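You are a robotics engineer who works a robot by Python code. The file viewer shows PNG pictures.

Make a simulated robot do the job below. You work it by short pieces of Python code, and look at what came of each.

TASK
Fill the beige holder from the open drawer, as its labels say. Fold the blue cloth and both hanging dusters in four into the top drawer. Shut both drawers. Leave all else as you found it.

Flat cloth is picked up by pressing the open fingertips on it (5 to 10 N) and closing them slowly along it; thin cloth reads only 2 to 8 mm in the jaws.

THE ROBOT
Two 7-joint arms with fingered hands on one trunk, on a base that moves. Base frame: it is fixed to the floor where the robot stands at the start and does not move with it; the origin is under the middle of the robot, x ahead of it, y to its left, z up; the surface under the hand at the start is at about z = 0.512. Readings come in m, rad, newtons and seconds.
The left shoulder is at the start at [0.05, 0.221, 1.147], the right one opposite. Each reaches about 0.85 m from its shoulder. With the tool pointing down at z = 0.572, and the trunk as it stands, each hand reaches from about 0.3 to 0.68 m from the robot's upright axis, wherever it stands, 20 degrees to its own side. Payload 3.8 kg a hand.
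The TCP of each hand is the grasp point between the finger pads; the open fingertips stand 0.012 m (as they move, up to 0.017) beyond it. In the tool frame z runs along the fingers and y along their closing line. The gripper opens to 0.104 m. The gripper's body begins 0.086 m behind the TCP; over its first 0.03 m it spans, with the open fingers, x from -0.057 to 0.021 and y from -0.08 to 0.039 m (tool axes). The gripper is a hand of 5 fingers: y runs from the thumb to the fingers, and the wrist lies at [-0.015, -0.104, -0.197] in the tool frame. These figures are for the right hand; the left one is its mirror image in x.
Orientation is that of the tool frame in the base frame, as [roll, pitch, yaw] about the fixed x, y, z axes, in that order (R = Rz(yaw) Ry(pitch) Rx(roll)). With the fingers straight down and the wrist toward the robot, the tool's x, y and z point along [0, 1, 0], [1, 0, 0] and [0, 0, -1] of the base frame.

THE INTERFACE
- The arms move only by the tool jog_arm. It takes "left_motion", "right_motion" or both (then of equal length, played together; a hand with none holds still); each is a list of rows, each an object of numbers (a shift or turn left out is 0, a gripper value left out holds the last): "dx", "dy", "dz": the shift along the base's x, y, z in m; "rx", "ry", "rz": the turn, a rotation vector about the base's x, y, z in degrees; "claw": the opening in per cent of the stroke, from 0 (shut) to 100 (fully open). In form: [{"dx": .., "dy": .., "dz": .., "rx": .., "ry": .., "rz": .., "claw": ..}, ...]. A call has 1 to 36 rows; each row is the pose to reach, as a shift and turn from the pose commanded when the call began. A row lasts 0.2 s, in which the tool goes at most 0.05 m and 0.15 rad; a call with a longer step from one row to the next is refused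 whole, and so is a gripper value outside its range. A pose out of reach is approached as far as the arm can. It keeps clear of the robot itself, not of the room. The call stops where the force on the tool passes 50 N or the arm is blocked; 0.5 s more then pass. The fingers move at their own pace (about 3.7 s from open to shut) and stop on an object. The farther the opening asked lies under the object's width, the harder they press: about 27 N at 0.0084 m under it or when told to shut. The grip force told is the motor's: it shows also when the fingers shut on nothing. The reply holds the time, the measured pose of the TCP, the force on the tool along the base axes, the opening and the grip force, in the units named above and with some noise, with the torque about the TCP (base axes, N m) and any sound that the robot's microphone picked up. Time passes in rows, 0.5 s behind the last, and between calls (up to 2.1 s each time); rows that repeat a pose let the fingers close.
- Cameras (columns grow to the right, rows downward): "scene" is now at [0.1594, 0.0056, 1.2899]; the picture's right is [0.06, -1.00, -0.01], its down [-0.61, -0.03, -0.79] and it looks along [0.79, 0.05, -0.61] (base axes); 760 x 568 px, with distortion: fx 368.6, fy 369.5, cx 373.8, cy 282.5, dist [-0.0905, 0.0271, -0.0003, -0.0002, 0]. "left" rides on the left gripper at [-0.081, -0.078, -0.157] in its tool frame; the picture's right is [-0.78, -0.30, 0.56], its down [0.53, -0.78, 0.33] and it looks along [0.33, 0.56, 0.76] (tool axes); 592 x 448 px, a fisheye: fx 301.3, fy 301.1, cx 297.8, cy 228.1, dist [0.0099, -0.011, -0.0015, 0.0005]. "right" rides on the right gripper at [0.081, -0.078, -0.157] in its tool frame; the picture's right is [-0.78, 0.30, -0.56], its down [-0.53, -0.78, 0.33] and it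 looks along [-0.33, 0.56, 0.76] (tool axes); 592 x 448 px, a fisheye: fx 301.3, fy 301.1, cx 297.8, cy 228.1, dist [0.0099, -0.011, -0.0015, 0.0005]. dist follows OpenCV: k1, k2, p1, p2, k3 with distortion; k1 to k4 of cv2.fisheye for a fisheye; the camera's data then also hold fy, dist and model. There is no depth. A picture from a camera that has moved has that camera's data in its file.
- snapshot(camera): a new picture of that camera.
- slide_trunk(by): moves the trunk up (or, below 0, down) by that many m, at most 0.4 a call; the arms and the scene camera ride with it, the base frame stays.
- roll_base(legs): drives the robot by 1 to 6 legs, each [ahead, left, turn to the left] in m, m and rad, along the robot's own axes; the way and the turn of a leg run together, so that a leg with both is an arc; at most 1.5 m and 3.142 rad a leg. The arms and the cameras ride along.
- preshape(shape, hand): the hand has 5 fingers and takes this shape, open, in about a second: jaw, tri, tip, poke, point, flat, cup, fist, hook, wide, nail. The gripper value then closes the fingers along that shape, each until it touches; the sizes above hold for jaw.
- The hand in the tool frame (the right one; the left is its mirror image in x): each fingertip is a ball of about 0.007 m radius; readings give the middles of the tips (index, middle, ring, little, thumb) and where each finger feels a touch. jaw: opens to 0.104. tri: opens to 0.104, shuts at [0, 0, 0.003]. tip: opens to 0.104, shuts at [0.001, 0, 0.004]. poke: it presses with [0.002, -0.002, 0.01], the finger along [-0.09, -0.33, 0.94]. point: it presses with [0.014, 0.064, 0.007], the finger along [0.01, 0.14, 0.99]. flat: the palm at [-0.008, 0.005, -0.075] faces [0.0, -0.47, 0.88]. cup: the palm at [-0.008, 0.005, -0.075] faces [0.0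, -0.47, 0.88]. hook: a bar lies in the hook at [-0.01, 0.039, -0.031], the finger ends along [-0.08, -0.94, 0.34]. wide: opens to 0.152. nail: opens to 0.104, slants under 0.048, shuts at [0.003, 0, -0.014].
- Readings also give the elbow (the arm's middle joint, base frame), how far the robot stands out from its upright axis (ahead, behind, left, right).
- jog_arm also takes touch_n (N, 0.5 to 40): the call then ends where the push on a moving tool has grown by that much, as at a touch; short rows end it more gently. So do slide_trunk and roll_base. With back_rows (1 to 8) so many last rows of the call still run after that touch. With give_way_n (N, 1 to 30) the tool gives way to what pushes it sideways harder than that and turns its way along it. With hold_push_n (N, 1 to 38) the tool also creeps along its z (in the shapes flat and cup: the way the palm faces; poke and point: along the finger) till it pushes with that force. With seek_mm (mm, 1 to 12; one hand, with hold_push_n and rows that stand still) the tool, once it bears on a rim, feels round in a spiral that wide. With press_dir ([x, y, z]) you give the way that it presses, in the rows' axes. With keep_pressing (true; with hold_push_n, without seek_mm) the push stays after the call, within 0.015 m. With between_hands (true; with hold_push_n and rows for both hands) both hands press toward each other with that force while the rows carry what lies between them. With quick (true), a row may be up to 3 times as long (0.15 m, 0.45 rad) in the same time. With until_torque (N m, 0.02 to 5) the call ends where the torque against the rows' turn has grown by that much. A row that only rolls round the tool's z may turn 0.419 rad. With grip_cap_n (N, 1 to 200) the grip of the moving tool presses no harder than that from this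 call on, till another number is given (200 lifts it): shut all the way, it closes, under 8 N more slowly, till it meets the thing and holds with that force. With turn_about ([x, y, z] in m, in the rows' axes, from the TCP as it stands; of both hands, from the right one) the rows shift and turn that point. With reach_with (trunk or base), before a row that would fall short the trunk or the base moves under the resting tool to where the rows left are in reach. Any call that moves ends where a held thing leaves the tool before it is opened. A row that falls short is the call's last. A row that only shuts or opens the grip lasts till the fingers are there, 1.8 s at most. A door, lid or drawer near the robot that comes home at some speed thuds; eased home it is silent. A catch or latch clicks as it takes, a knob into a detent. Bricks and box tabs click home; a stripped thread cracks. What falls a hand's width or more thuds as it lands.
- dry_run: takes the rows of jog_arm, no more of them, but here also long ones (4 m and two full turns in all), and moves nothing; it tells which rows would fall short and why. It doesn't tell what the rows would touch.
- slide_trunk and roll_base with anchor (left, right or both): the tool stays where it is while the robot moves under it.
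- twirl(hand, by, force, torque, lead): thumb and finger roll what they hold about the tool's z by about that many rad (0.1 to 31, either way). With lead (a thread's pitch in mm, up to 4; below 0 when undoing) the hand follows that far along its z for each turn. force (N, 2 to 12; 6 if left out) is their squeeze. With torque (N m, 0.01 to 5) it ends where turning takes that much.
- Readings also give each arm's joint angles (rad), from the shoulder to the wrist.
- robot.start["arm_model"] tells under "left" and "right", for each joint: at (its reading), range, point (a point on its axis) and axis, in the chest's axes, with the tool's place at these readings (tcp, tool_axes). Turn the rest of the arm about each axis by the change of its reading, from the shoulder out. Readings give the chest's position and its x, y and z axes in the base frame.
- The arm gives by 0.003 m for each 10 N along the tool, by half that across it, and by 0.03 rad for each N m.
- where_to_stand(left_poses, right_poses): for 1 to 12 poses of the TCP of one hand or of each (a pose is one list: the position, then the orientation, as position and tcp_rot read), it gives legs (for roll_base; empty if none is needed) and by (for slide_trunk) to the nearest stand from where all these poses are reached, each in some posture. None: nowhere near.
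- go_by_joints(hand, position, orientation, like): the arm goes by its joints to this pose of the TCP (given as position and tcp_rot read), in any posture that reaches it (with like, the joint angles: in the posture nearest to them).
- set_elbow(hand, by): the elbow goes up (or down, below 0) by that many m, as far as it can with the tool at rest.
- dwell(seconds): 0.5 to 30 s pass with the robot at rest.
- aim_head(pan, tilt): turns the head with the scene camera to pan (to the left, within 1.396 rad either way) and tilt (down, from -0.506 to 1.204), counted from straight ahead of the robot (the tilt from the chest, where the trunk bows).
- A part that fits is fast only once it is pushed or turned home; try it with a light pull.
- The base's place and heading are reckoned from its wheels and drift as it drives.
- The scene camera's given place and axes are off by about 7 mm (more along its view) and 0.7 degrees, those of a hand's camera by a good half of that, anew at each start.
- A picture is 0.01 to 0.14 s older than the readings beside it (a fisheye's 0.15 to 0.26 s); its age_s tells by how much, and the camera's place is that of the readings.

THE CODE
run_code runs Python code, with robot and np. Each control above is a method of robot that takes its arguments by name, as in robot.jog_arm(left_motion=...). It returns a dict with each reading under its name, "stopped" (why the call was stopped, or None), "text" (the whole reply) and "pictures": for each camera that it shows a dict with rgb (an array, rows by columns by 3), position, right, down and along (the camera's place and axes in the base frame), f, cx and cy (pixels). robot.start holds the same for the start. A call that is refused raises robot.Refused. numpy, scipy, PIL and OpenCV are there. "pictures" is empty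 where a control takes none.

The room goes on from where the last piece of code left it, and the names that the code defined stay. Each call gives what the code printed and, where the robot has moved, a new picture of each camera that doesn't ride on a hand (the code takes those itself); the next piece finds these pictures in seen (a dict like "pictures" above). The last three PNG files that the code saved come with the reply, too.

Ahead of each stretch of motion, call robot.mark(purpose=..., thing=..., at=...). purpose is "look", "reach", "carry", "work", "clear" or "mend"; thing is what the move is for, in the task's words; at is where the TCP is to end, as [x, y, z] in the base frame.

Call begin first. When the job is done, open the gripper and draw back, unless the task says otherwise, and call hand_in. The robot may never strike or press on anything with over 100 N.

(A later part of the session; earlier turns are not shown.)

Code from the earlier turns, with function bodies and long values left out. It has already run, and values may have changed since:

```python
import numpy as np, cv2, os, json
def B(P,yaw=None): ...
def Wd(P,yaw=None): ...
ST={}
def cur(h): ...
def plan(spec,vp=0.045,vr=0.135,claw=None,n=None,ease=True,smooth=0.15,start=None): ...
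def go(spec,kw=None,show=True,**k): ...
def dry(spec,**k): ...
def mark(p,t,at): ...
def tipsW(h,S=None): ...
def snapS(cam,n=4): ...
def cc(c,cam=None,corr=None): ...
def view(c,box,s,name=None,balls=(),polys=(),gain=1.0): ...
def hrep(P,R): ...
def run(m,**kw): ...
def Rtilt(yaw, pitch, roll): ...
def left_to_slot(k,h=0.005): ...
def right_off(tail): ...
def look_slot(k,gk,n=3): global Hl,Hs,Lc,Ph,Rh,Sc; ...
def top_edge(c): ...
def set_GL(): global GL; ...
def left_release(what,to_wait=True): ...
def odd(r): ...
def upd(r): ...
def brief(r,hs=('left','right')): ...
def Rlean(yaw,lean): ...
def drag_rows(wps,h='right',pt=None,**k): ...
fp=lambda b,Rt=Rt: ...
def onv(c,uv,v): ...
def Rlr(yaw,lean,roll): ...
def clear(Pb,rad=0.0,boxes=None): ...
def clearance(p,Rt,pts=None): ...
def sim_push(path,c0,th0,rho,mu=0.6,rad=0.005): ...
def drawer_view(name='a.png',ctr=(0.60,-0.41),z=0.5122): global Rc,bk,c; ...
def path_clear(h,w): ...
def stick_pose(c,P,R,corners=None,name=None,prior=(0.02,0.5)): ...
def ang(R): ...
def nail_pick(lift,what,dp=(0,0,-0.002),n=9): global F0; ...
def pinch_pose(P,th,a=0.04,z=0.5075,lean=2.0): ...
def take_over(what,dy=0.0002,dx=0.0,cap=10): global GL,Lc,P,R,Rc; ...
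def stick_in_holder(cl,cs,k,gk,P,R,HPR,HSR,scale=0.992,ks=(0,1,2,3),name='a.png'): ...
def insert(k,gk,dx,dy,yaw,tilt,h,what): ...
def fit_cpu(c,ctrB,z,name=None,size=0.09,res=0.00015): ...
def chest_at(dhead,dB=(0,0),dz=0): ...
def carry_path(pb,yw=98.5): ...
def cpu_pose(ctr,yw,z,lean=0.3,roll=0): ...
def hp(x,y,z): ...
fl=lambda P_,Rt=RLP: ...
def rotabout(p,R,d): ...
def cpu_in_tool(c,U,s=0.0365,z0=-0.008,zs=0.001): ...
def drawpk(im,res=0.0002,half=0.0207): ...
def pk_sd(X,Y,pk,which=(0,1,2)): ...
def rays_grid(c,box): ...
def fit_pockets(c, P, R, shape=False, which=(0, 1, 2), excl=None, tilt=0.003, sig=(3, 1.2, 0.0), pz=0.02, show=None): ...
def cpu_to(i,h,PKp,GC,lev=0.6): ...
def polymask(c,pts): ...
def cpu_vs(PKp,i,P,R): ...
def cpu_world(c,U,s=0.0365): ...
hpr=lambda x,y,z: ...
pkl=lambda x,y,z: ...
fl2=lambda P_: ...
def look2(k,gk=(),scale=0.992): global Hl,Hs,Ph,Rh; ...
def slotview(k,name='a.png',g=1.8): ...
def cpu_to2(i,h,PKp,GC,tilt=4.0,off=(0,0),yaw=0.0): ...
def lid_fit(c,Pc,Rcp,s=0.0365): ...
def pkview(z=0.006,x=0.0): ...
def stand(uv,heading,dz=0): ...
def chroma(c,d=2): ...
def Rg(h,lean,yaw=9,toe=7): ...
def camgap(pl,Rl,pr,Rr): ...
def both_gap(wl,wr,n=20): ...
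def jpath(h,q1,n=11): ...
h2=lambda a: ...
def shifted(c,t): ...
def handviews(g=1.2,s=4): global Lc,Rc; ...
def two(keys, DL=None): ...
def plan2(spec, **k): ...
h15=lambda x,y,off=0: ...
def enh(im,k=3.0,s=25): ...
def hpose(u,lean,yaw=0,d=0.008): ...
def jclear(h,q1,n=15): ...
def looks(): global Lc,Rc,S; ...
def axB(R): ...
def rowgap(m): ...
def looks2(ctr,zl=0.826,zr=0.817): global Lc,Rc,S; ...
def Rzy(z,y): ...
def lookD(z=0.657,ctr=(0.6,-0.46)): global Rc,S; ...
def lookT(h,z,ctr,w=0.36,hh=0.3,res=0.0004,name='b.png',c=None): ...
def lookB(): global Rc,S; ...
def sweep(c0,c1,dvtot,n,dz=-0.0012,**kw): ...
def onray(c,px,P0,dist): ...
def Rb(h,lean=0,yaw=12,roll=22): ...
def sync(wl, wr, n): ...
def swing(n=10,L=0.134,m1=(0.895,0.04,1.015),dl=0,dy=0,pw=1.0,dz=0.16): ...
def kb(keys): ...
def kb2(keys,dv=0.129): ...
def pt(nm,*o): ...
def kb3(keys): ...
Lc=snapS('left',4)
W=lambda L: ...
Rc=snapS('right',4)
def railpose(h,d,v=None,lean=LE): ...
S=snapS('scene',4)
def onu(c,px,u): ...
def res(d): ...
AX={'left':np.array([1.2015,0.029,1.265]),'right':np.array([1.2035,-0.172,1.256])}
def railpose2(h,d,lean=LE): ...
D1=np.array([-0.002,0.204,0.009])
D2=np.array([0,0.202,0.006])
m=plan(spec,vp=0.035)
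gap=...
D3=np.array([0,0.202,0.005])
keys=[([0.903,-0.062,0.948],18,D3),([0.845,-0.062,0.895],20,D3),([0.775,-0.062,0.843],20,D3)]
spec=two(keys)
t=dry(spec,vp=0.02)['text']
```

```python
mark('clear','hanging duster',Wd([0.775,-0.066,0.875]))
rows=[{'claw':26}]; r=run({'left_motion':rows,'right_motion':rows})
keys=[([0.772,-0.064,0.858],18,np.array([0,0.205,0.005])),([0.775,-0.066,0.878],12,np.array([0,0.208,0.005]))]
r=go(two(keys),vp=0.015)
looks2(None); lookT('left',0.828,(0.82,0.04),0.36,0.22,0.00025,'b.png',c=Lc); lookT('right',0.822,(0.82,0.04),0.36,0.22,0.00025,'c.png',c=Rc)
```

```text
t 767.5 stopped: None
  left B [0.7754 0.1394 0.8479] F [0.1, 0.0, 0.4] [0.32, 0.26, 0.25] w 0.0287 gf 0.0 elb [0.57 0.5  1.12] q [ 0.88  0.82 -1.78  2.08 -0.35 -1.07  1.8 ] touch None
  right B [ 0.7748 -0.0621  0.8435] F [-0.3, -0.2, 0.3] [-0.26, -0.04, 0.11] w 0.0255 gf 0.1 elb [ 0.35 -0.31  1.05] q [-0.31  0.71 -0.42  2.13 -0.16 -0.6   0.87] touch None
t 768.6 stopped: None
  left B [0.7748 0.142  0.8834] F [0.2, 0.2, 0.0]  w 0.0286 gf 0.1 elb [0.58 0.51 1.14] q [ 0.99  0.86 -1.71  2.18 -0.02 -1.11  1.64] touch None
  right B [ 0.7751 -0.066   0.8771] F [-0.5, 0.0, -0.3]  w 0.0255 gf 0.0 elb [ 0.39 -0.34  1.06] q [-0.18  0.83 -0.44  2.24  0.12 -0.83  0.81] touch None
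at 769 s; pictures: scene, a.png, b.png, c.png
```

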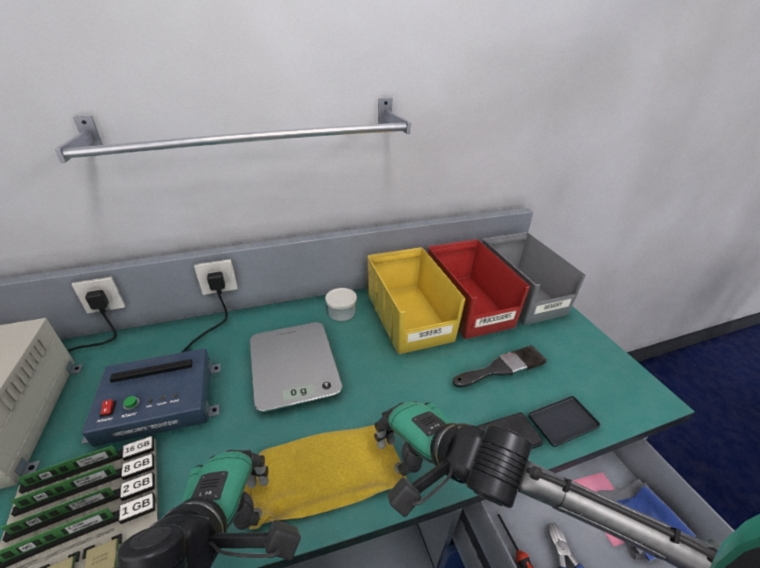

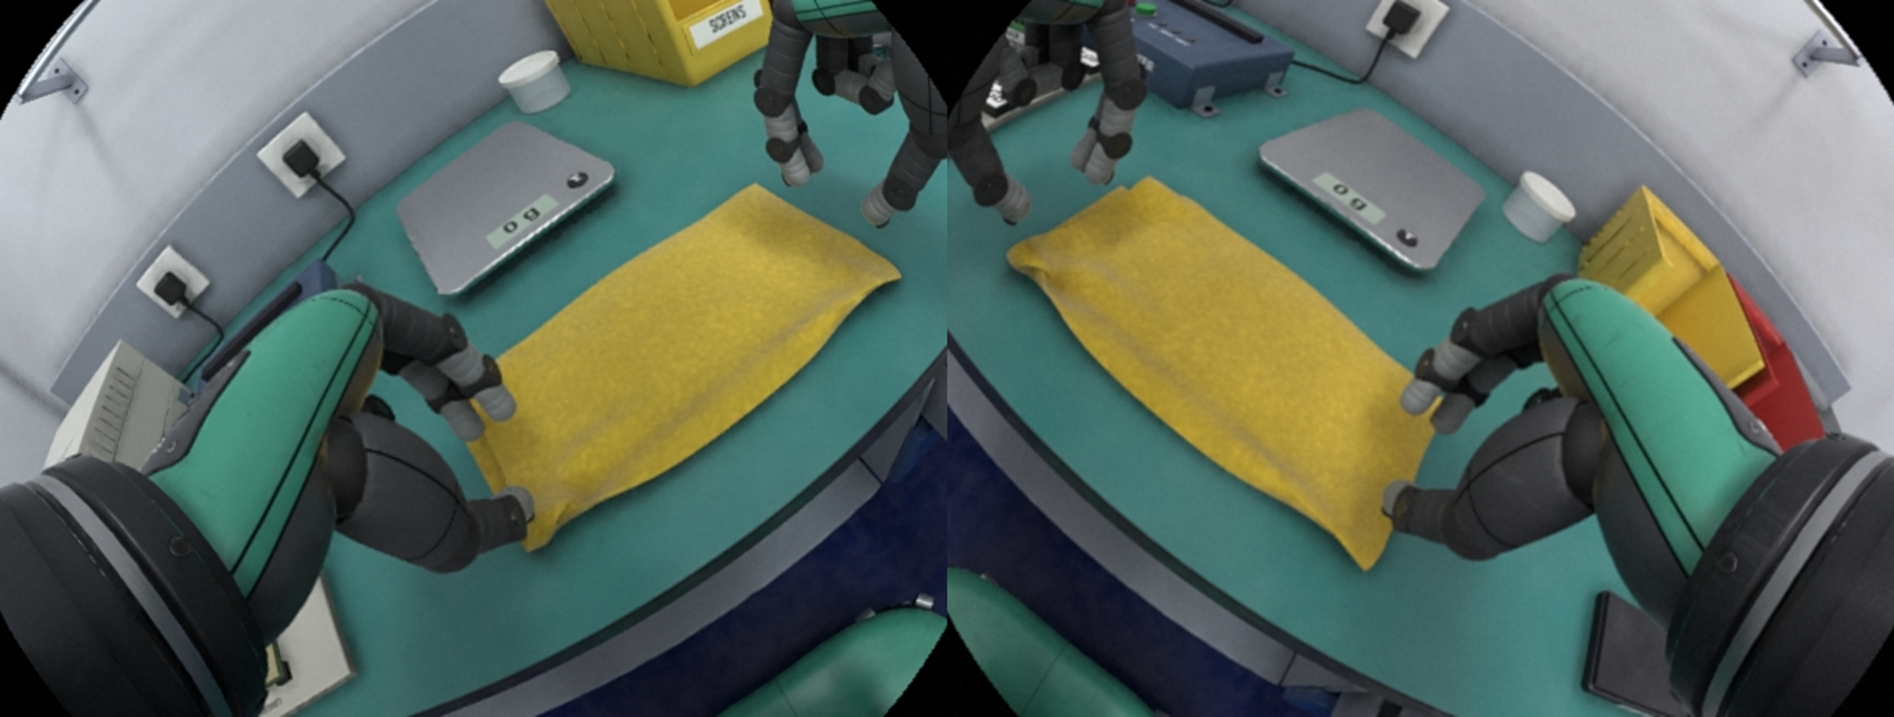

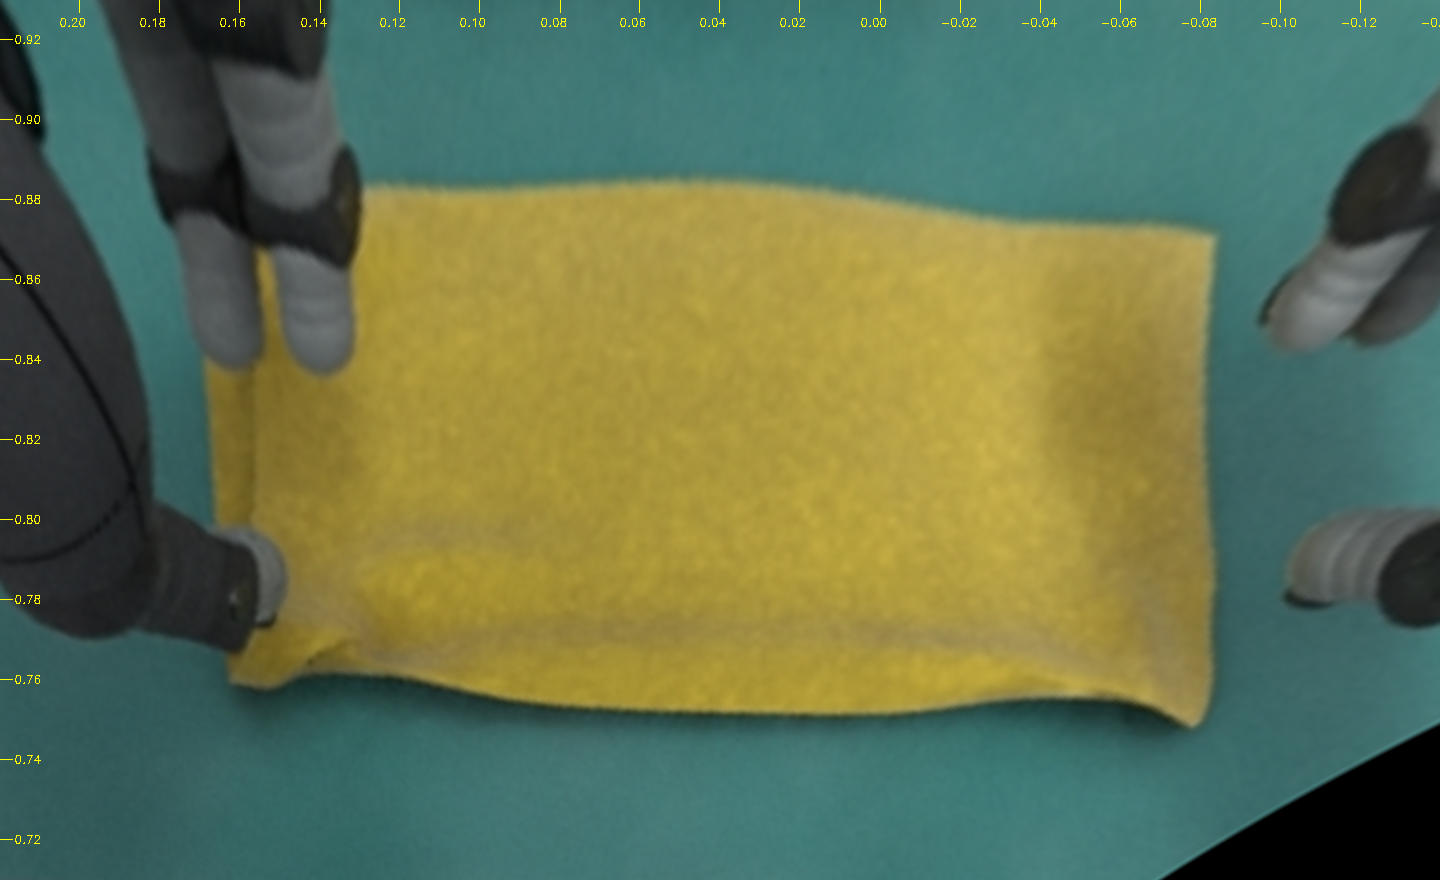

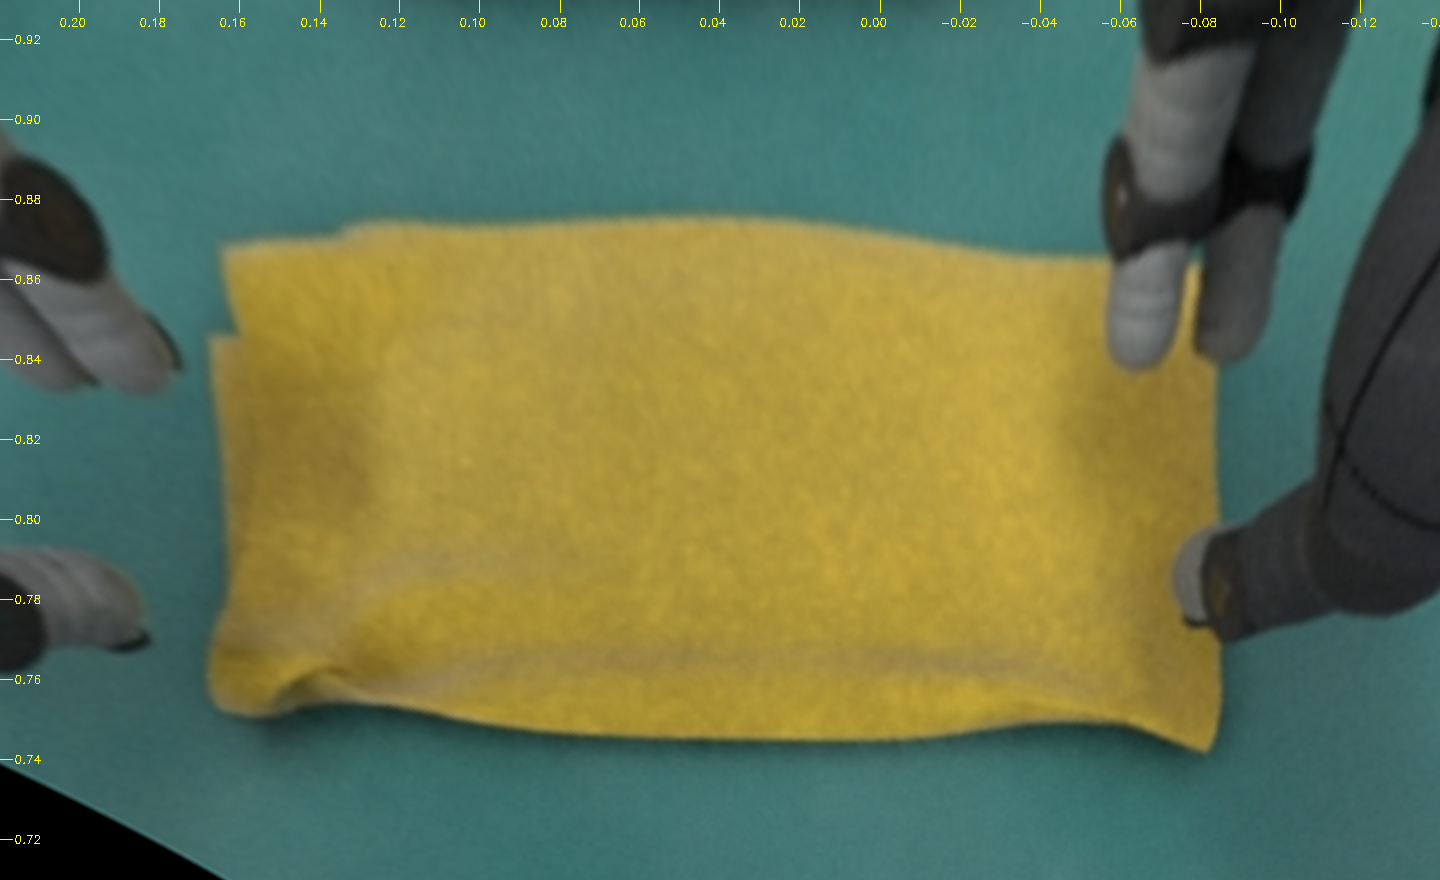

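```python
Rq=Rlr(0,0,4)
spec={'left':[(Wd([0.80,0.115,0.872]),Rlr(-3,4,5)),(Wd([0.808,0.10,0.85]),Rq)],'right':[(Wd([0.785,-0.15,0.925]),Rlr(7,10,-28)),(Wd([0.80,-0.26,0.965]),Rlr(3,8,-55))]}
t=dry(spec,vp=0.035)['text']; print(min(rowgap(plan(spec,vp=0.035))))
if t.startswith('every row'):
    mark('work','hanging duster',Wd([0.786,0.10,0.837])); r=go(spec,vp=0.035,claw={'right':42})
    r=go({'left':[(Wd([0.808,0.10,0.833]),Rq)]},vp=0.003,ease=False,kw=dict(touch_n=1.2))
    p=B(cur('left')[0]); r=go({'left':[(Wd(p+[-0.022,0,0]),Rq)]},vp=0.006,ease=False)
    looks2(None); lookT('left',0.828,(0.82,0.04),0.36,0.22,0.00025,'b.png',c=Lc); lookT('right',0.822,(0.82,0.04),0.36,0.22,0.00025,'c.png',c=Rc)
```

```text
8 rows: every row is in reach
left fingertips at the last pose, as now bent (base frame): [[0.796, 0.246, 0.846], [0.792, 0.263, 0.846], [0.762, 0.278, 0.903], [0.759, 0.289, 0.909], [0.753, 0.246, 0.847]]
right fingertips at the last pose, as now bent (base frame): [[0.852, -0.091, 0.973], [0.857, -0.101, 0.959], [0.841, -0.164, 0.975], [0.843, -0.176, 0.97], [0.813, -0.107, 0.96]]
0.088
t 770.9 stopped: None
  left B [0.8079 0.0998 0.8499] F [0.4, 0.2, 0.5]  w 0.0286 gf 0.0 elb [0.62 0.44 1.13] q [ 1.03  0.56 -1.64  1.87  0.32 -1.25  1.58] touch None
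  right B [ 0.8002 -0.2604  0.9656] F [-1.2, 0.8, 1.0]  w 0.0396 gf 0.1 elb [ 0.51 -0.4   1.33] q [-0.82  2.   -0.18  1.62  0.89  0.91  1.58] touch None
  !! stopped in row 6 (left hand): the force on the tool changed by as much as was asked; the commanded pose now lies on the row's line, as far along as the tool got
t 772.9 stopped: stopped in row 6 (left hand): the force on the tool changed by as much as was asked; the c
  left B [0.8077 0.1004 0.834 ] F [-0.1, 0.8, 1.7]  w 0.0283 gf 0.1 elb [0.62 0.44 1.12] q [ 1.    0.55 -1.65  1.84  0.28 -1.22  1.6 ] touch None
t 774.2 stopped: None
  left B [0.786  0.0998 0.8338] F [1.0, 0.2, 1.3]  w 0.0283 gf 0.0 elb [0.62 0.44 1.11] q [ 0.97  0.56 -1.66  1.9   0.25 -1.28  1.63] touch None
at 774 s; pictures: scene, a.png, b.png, c.png
```

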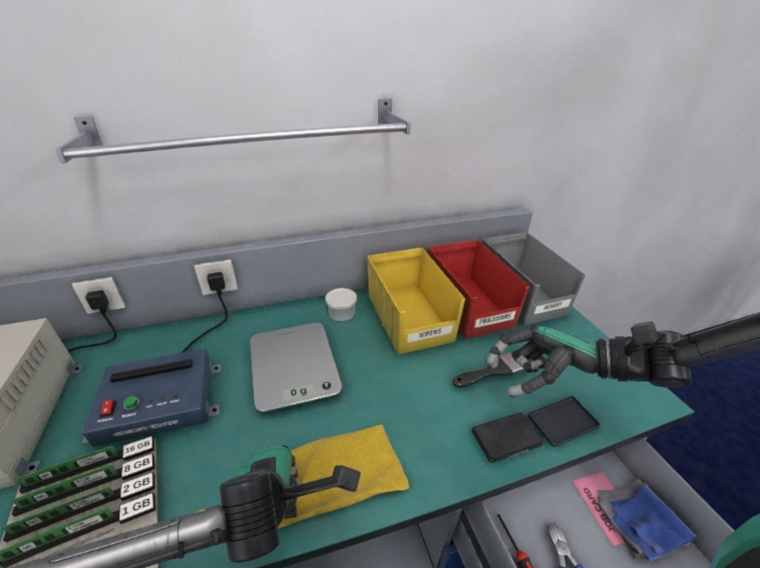

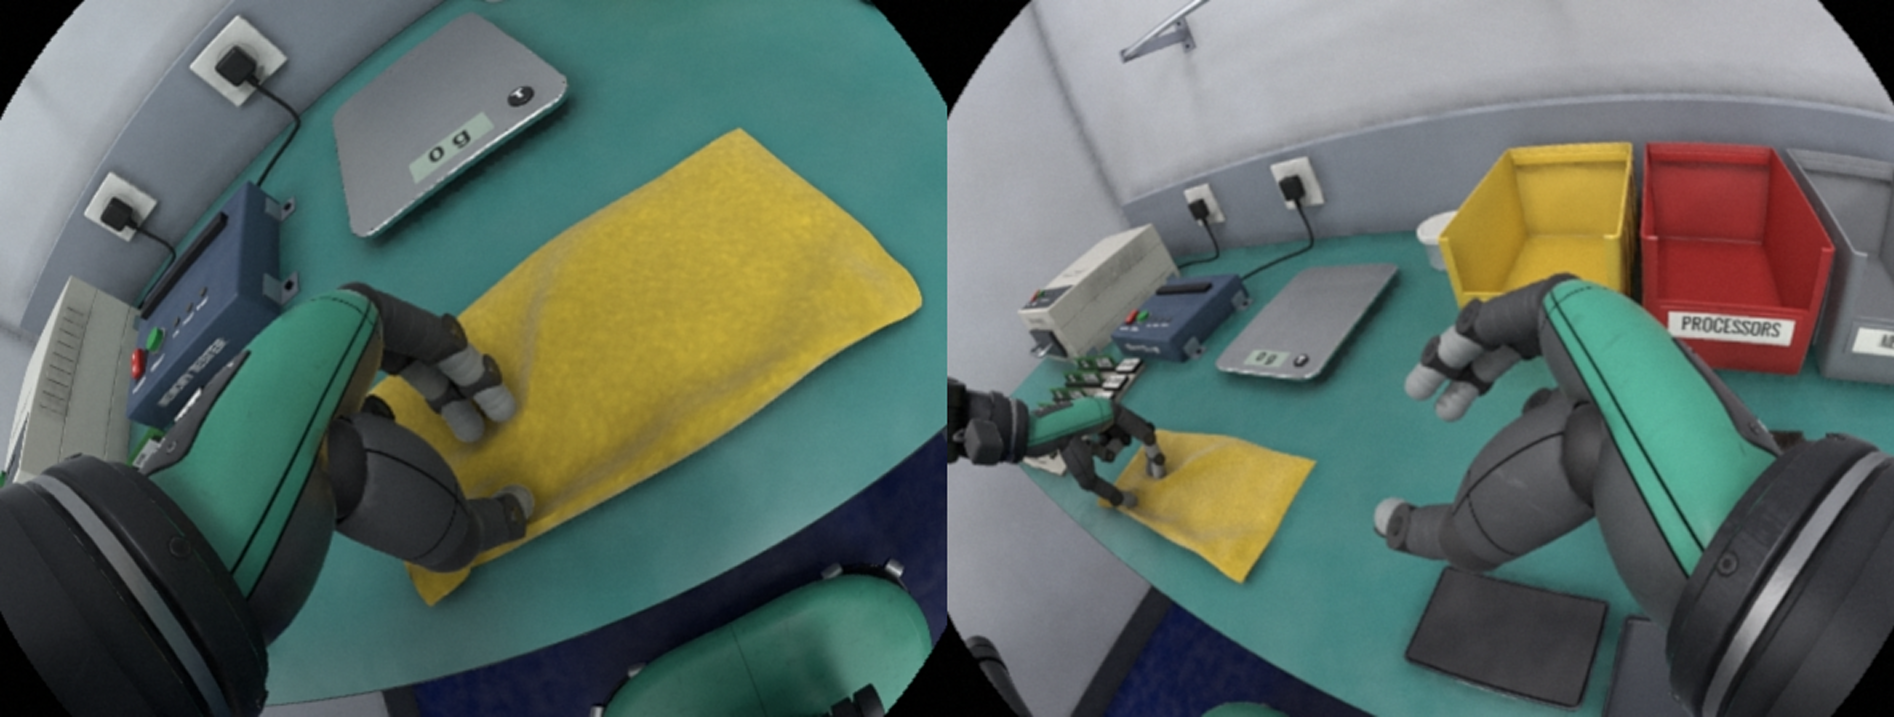

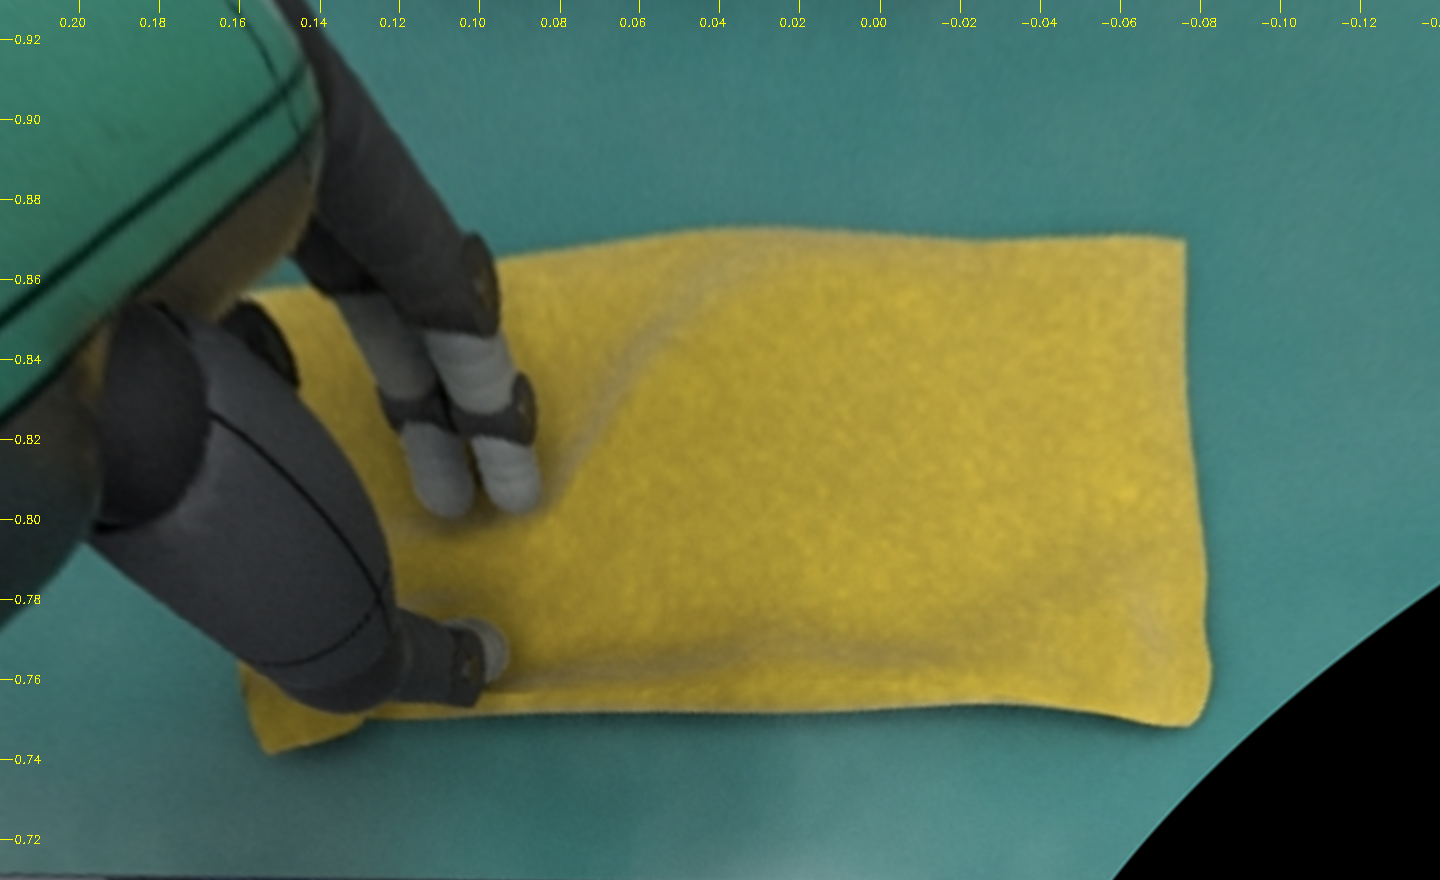

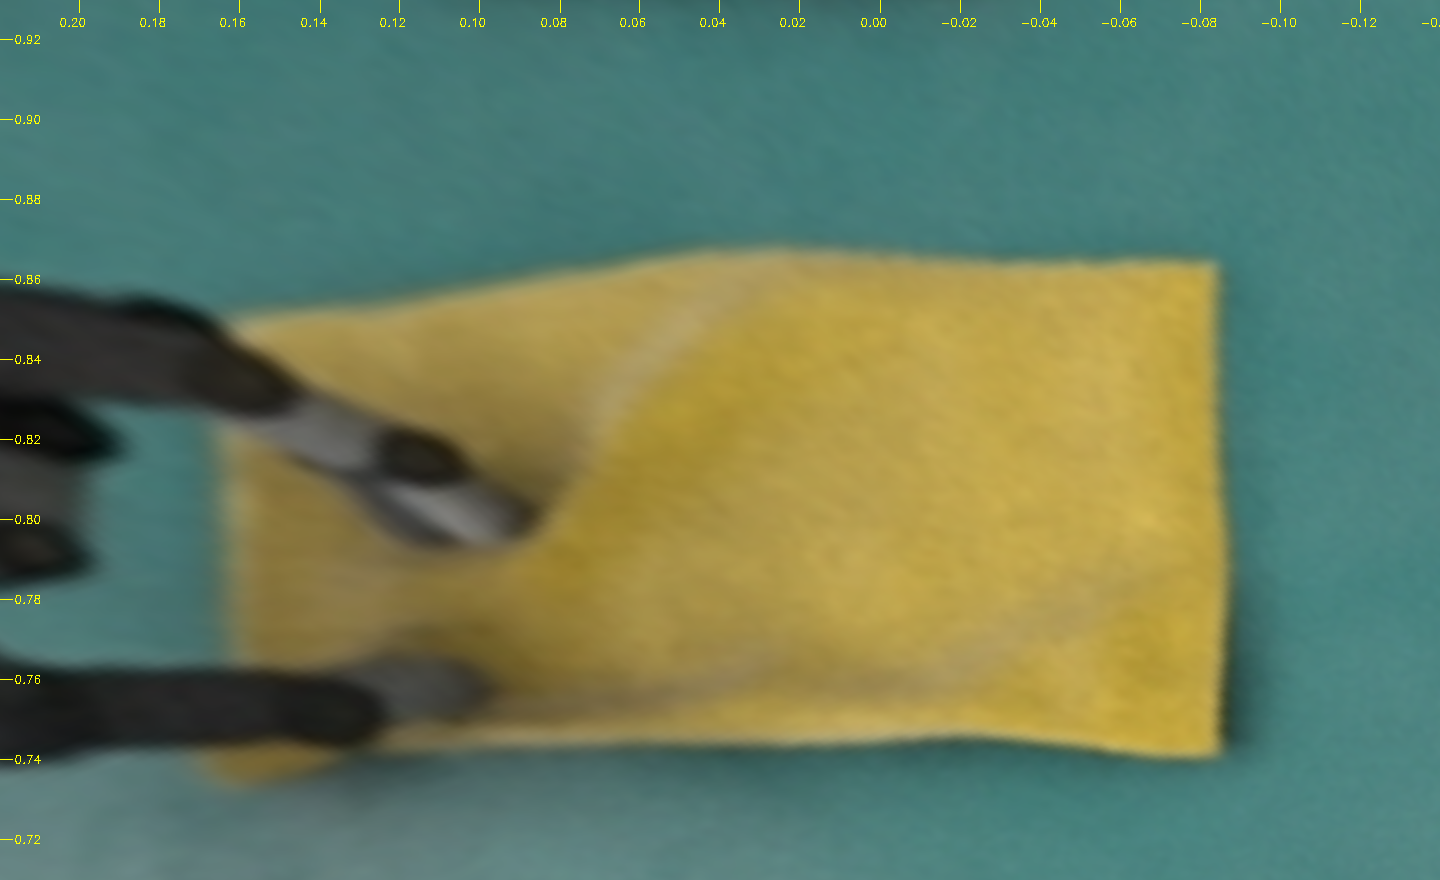

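```python
print('t',ST.get('time'),B(cur('left')[0]),B(cur('right')[0]))
p=B(cur('left')[0]); Rq=Rlr(0,0,4)
spec={'left':[(Wd(p+[0,-0.002,0.025]),Rq),(Wd([0.775,0.02,0.878]),Rq),(Wd([0.765,-0.047,0.868]),Rq)]}
t=dry(spec,vp=0.035)['text']; print(camgap(*spec['left'][-1],*cur('right')))
if t.startswith('every row') and abs(p[0]-0.786)<0.004 and abs(p[1]-0.1)<0.004:
    mark('reach','hanging duster',Wd([0.765,-0.047,0.835]))
    r=go(spec,vp=0.035)
    looks2(None); lookT('left',0.828,(0.80,0.03),0.36,0.22,0.00025,'b.png',c=Lc); lookT('right',0.822,(0.80,0.03),0.36,0.22,0.00025,'c.png',c=Rc)
```

```text
t 774.2 [0.786  0.0998 0.8338] [ 0.7994 -0.2605  0.9657]
7 rows: every row is in reach
left fingertips at the last pose, as now bent (base frame): [[0.782, 0.094, 0.864], [0.778, 0.111, 0.864], [0.747, 0.126, 0.921], [0.744, 0.137, 0.927], [0.739, 0.094, 0.865]]
0.159
t 776.1 stopped: None
  left B [ 0.7642 -0.0472  0.8679] F [0.0, 0.4, -0.7]  w 0.0286 gf 0.1 elb [0.64 0.31 1.1 ] q [ 0.99  0.1  -1.63  1.65  0.3  -1.48  1.66] touch None
at 776 s; pictures: scene, a.png, b.png, c.png
```

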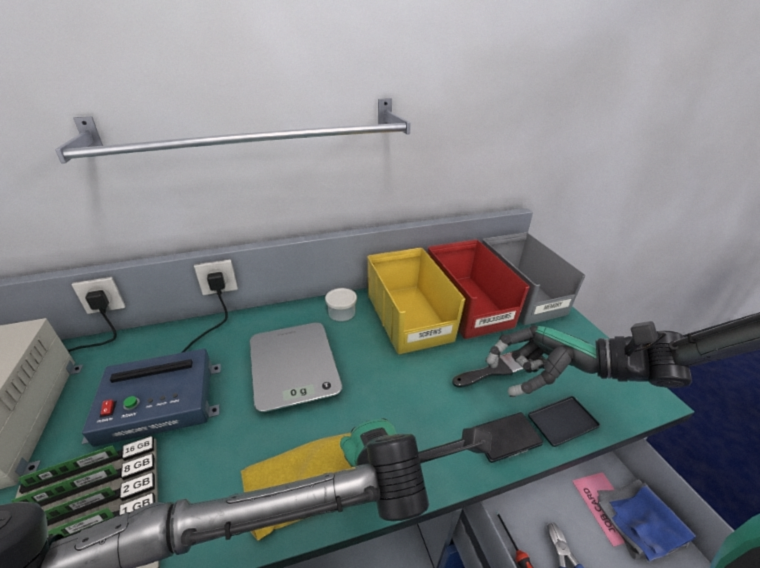

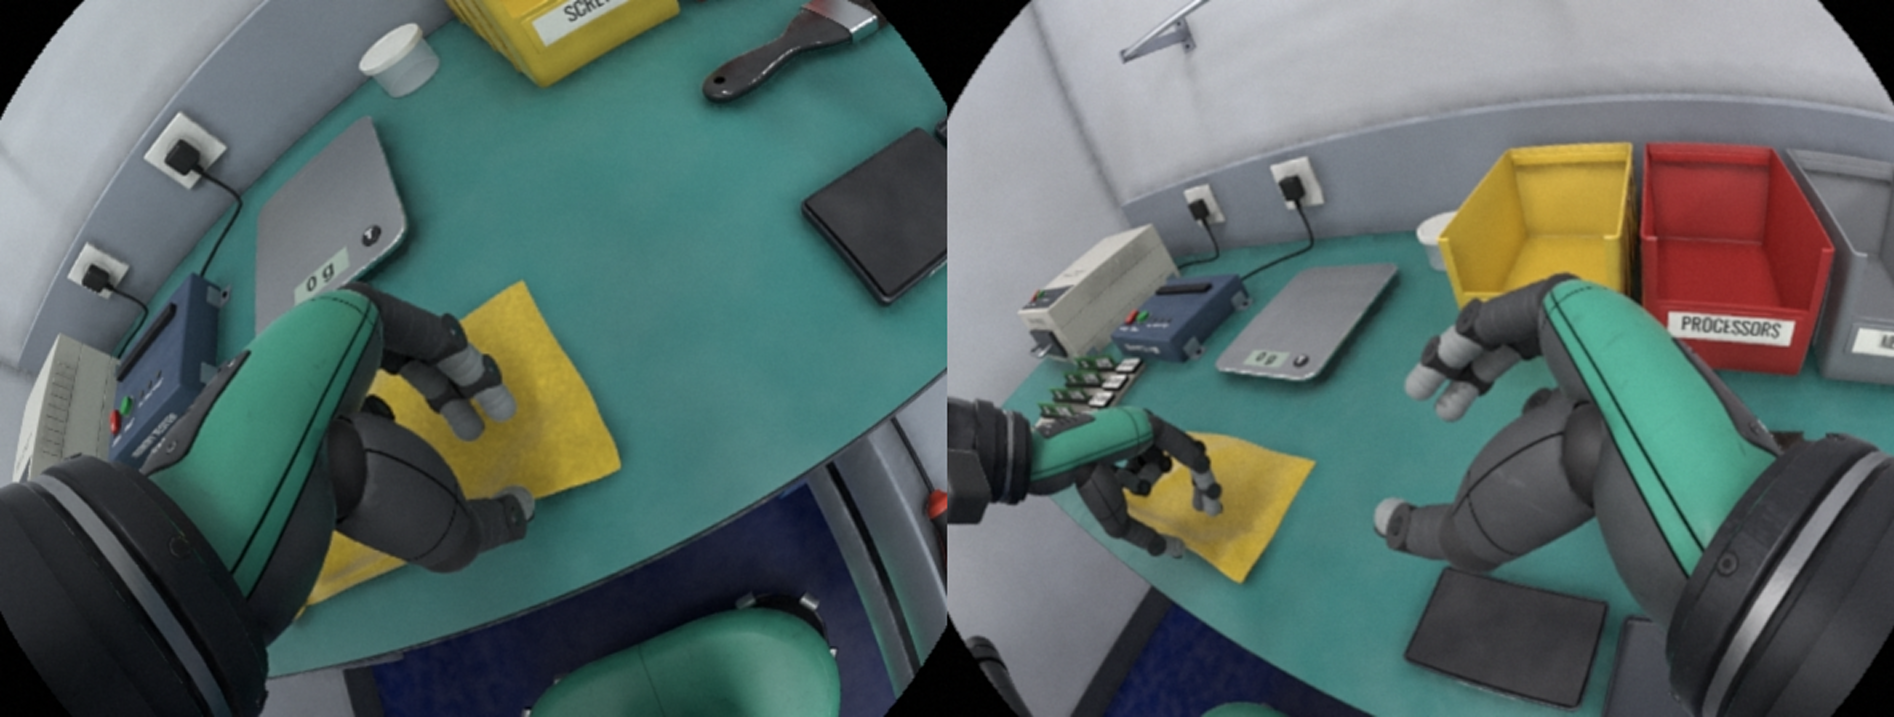

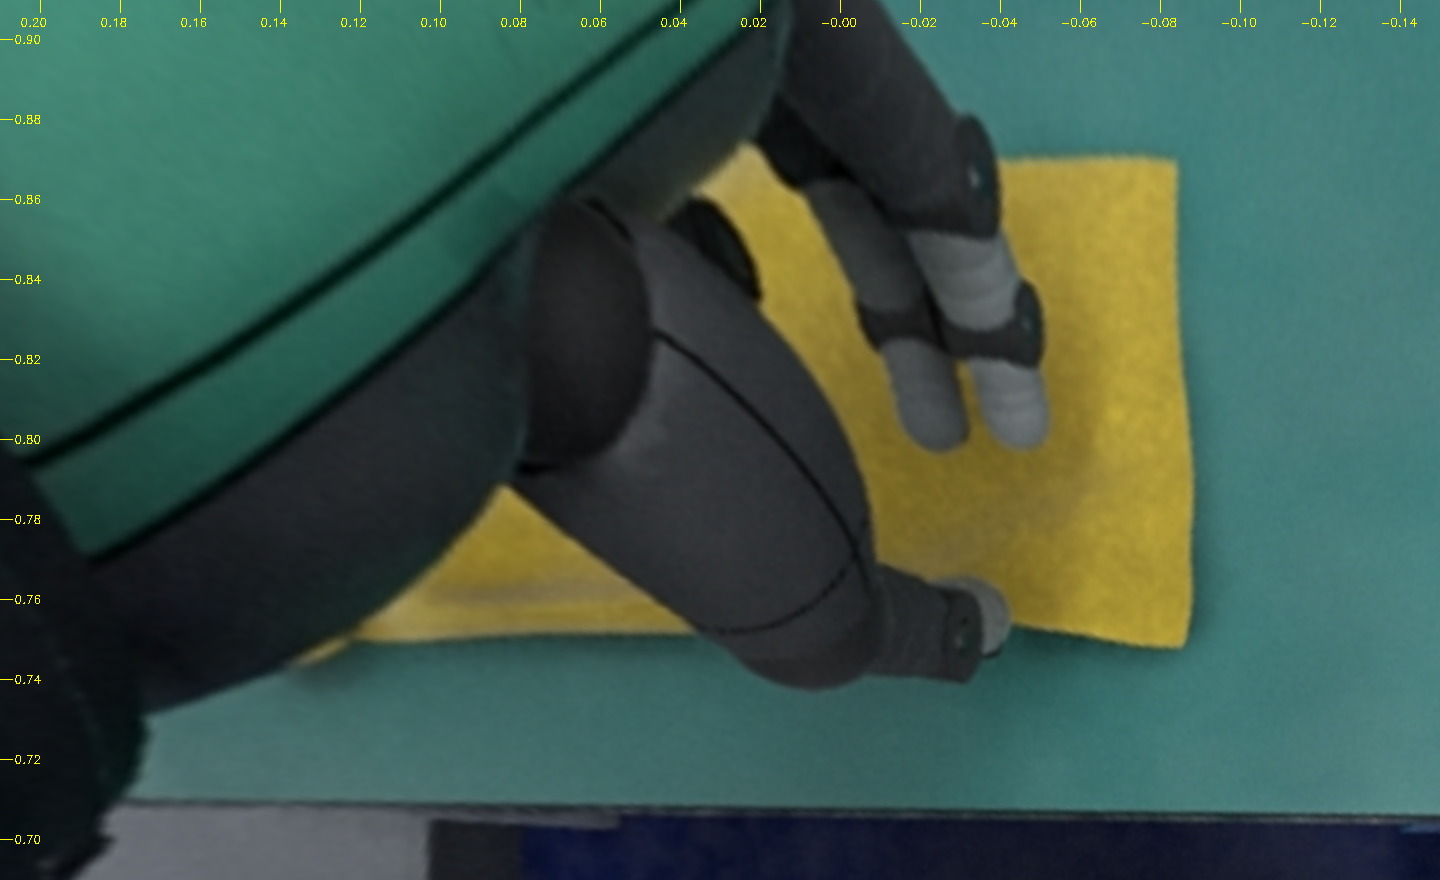

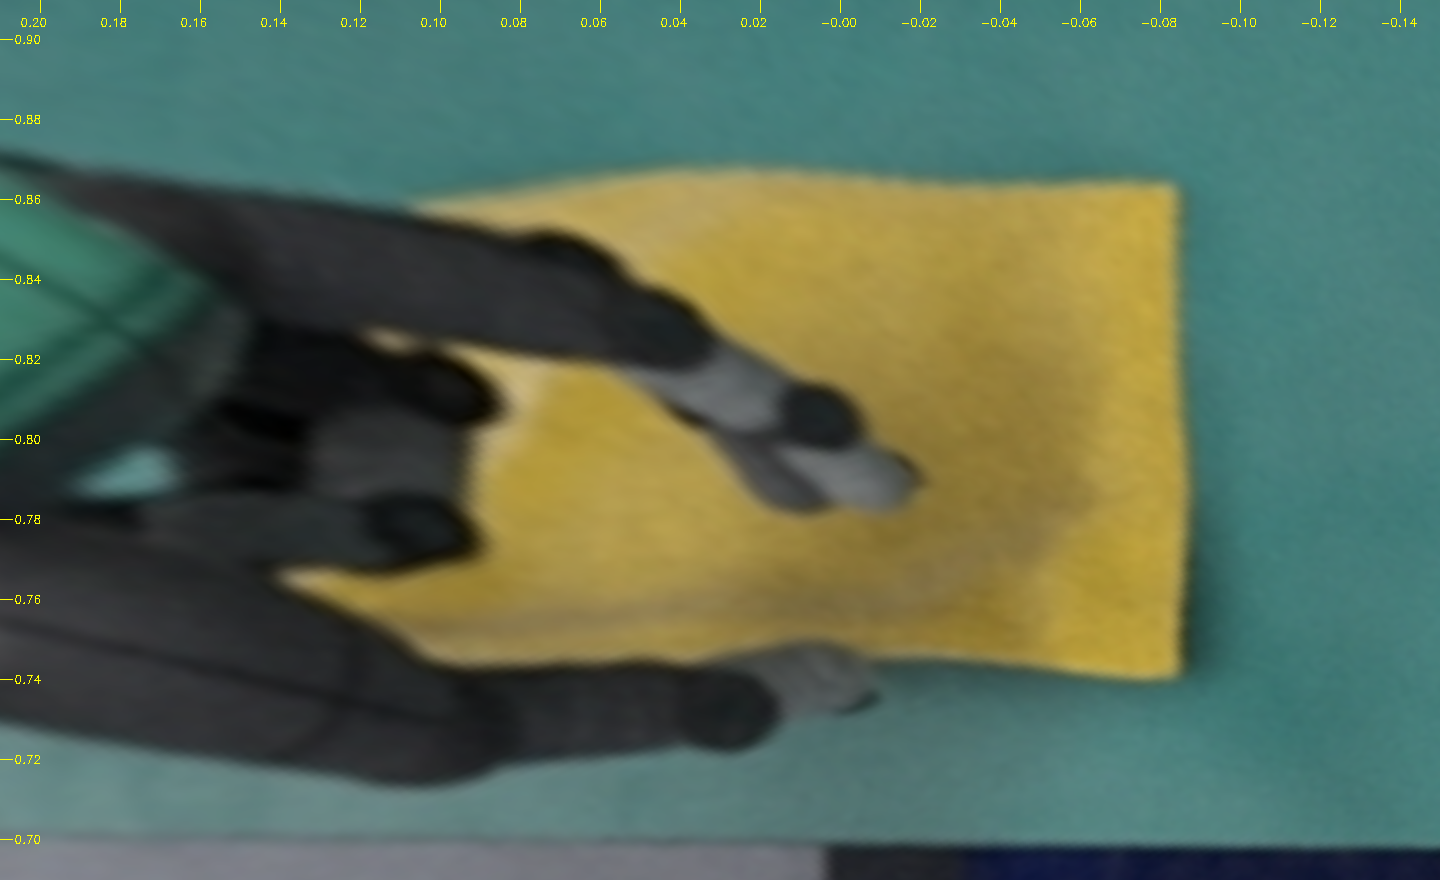

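```python
Rq=Rlr(-3,0,4)
r=go({'left':[(Wd([0.7645,-0.056,0.848]),Rq)]},claw={'left':34},vp=0.012)
r=go({'left':[(Wd([0.7645,-0.056,0.83]),Rq)]},vp=0.004,ease=False,kw=dict(touch_n=2.0))
print([B(p).round(4).tolist() for p in tipsW('left')])
r=run({'left_motion':[dict(claw=c) for c in (28,22,16,10,4,0,0,0)]},grip_cap_n=14)
Rc=snapS('right',4); view(cc(Rc),(70,230,250,400),7,'a.png',gain=1.3); Lc=snapS('left',4); view(cc(Lc),(220,150,460,380),5,'b.png',gain=1.3)
```

```text
t 777.0 stopped: None
  left B [ 0.7653 -0.0556  0.8474] F [-0.3, 0.5, -0.1]  w 0.0353 gf 0.0 elb [0.64 0.3  1.09] q [ 0.96  0.08 -1.66  1.59  0.28 -1.4   1.63] touch None
  !! stopped in row 5 (left hand): the force on the tool changed by as much as was asked; the commanded pose now lies on the row's line, as far along as the tool got
t 778.7 stopped: stopped in row 5 (left hand): the force on the tool changed by as much as was asked; the c
  left B [ 0.7647 -0.0558  0.8337] F [-0.2, 0.5, 2.7]  w 0.0344 gf 0.1 elb [0.63 0.3  1.09] q [ 0.94  0.07 -1.67  1.56  0.25 -1.37  1.64] touch None
[[0.7887, -0.067, 0.8301], [0.7889, -0.0488, 0.8295], [0.7598, -0.0265, 0.8863], [0.7583, -0.0161, 0.8922], [0.7397, -0.0546, 0.831]]
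t 781.2 stopped: None
  left B [ 0.7648 -0.0557  0.8338] F [-0.5, 0.0, 2.8] [-0.01, -0.22, 1.57] w 0.0078 gf 13.7 elb [0.63 0.3  1.09] q [ 0.94  0.07 -1.67  1.56  0.25 -1.37  1.64] touch None
at 781 s; pictures: scene, a.png, b.png
```

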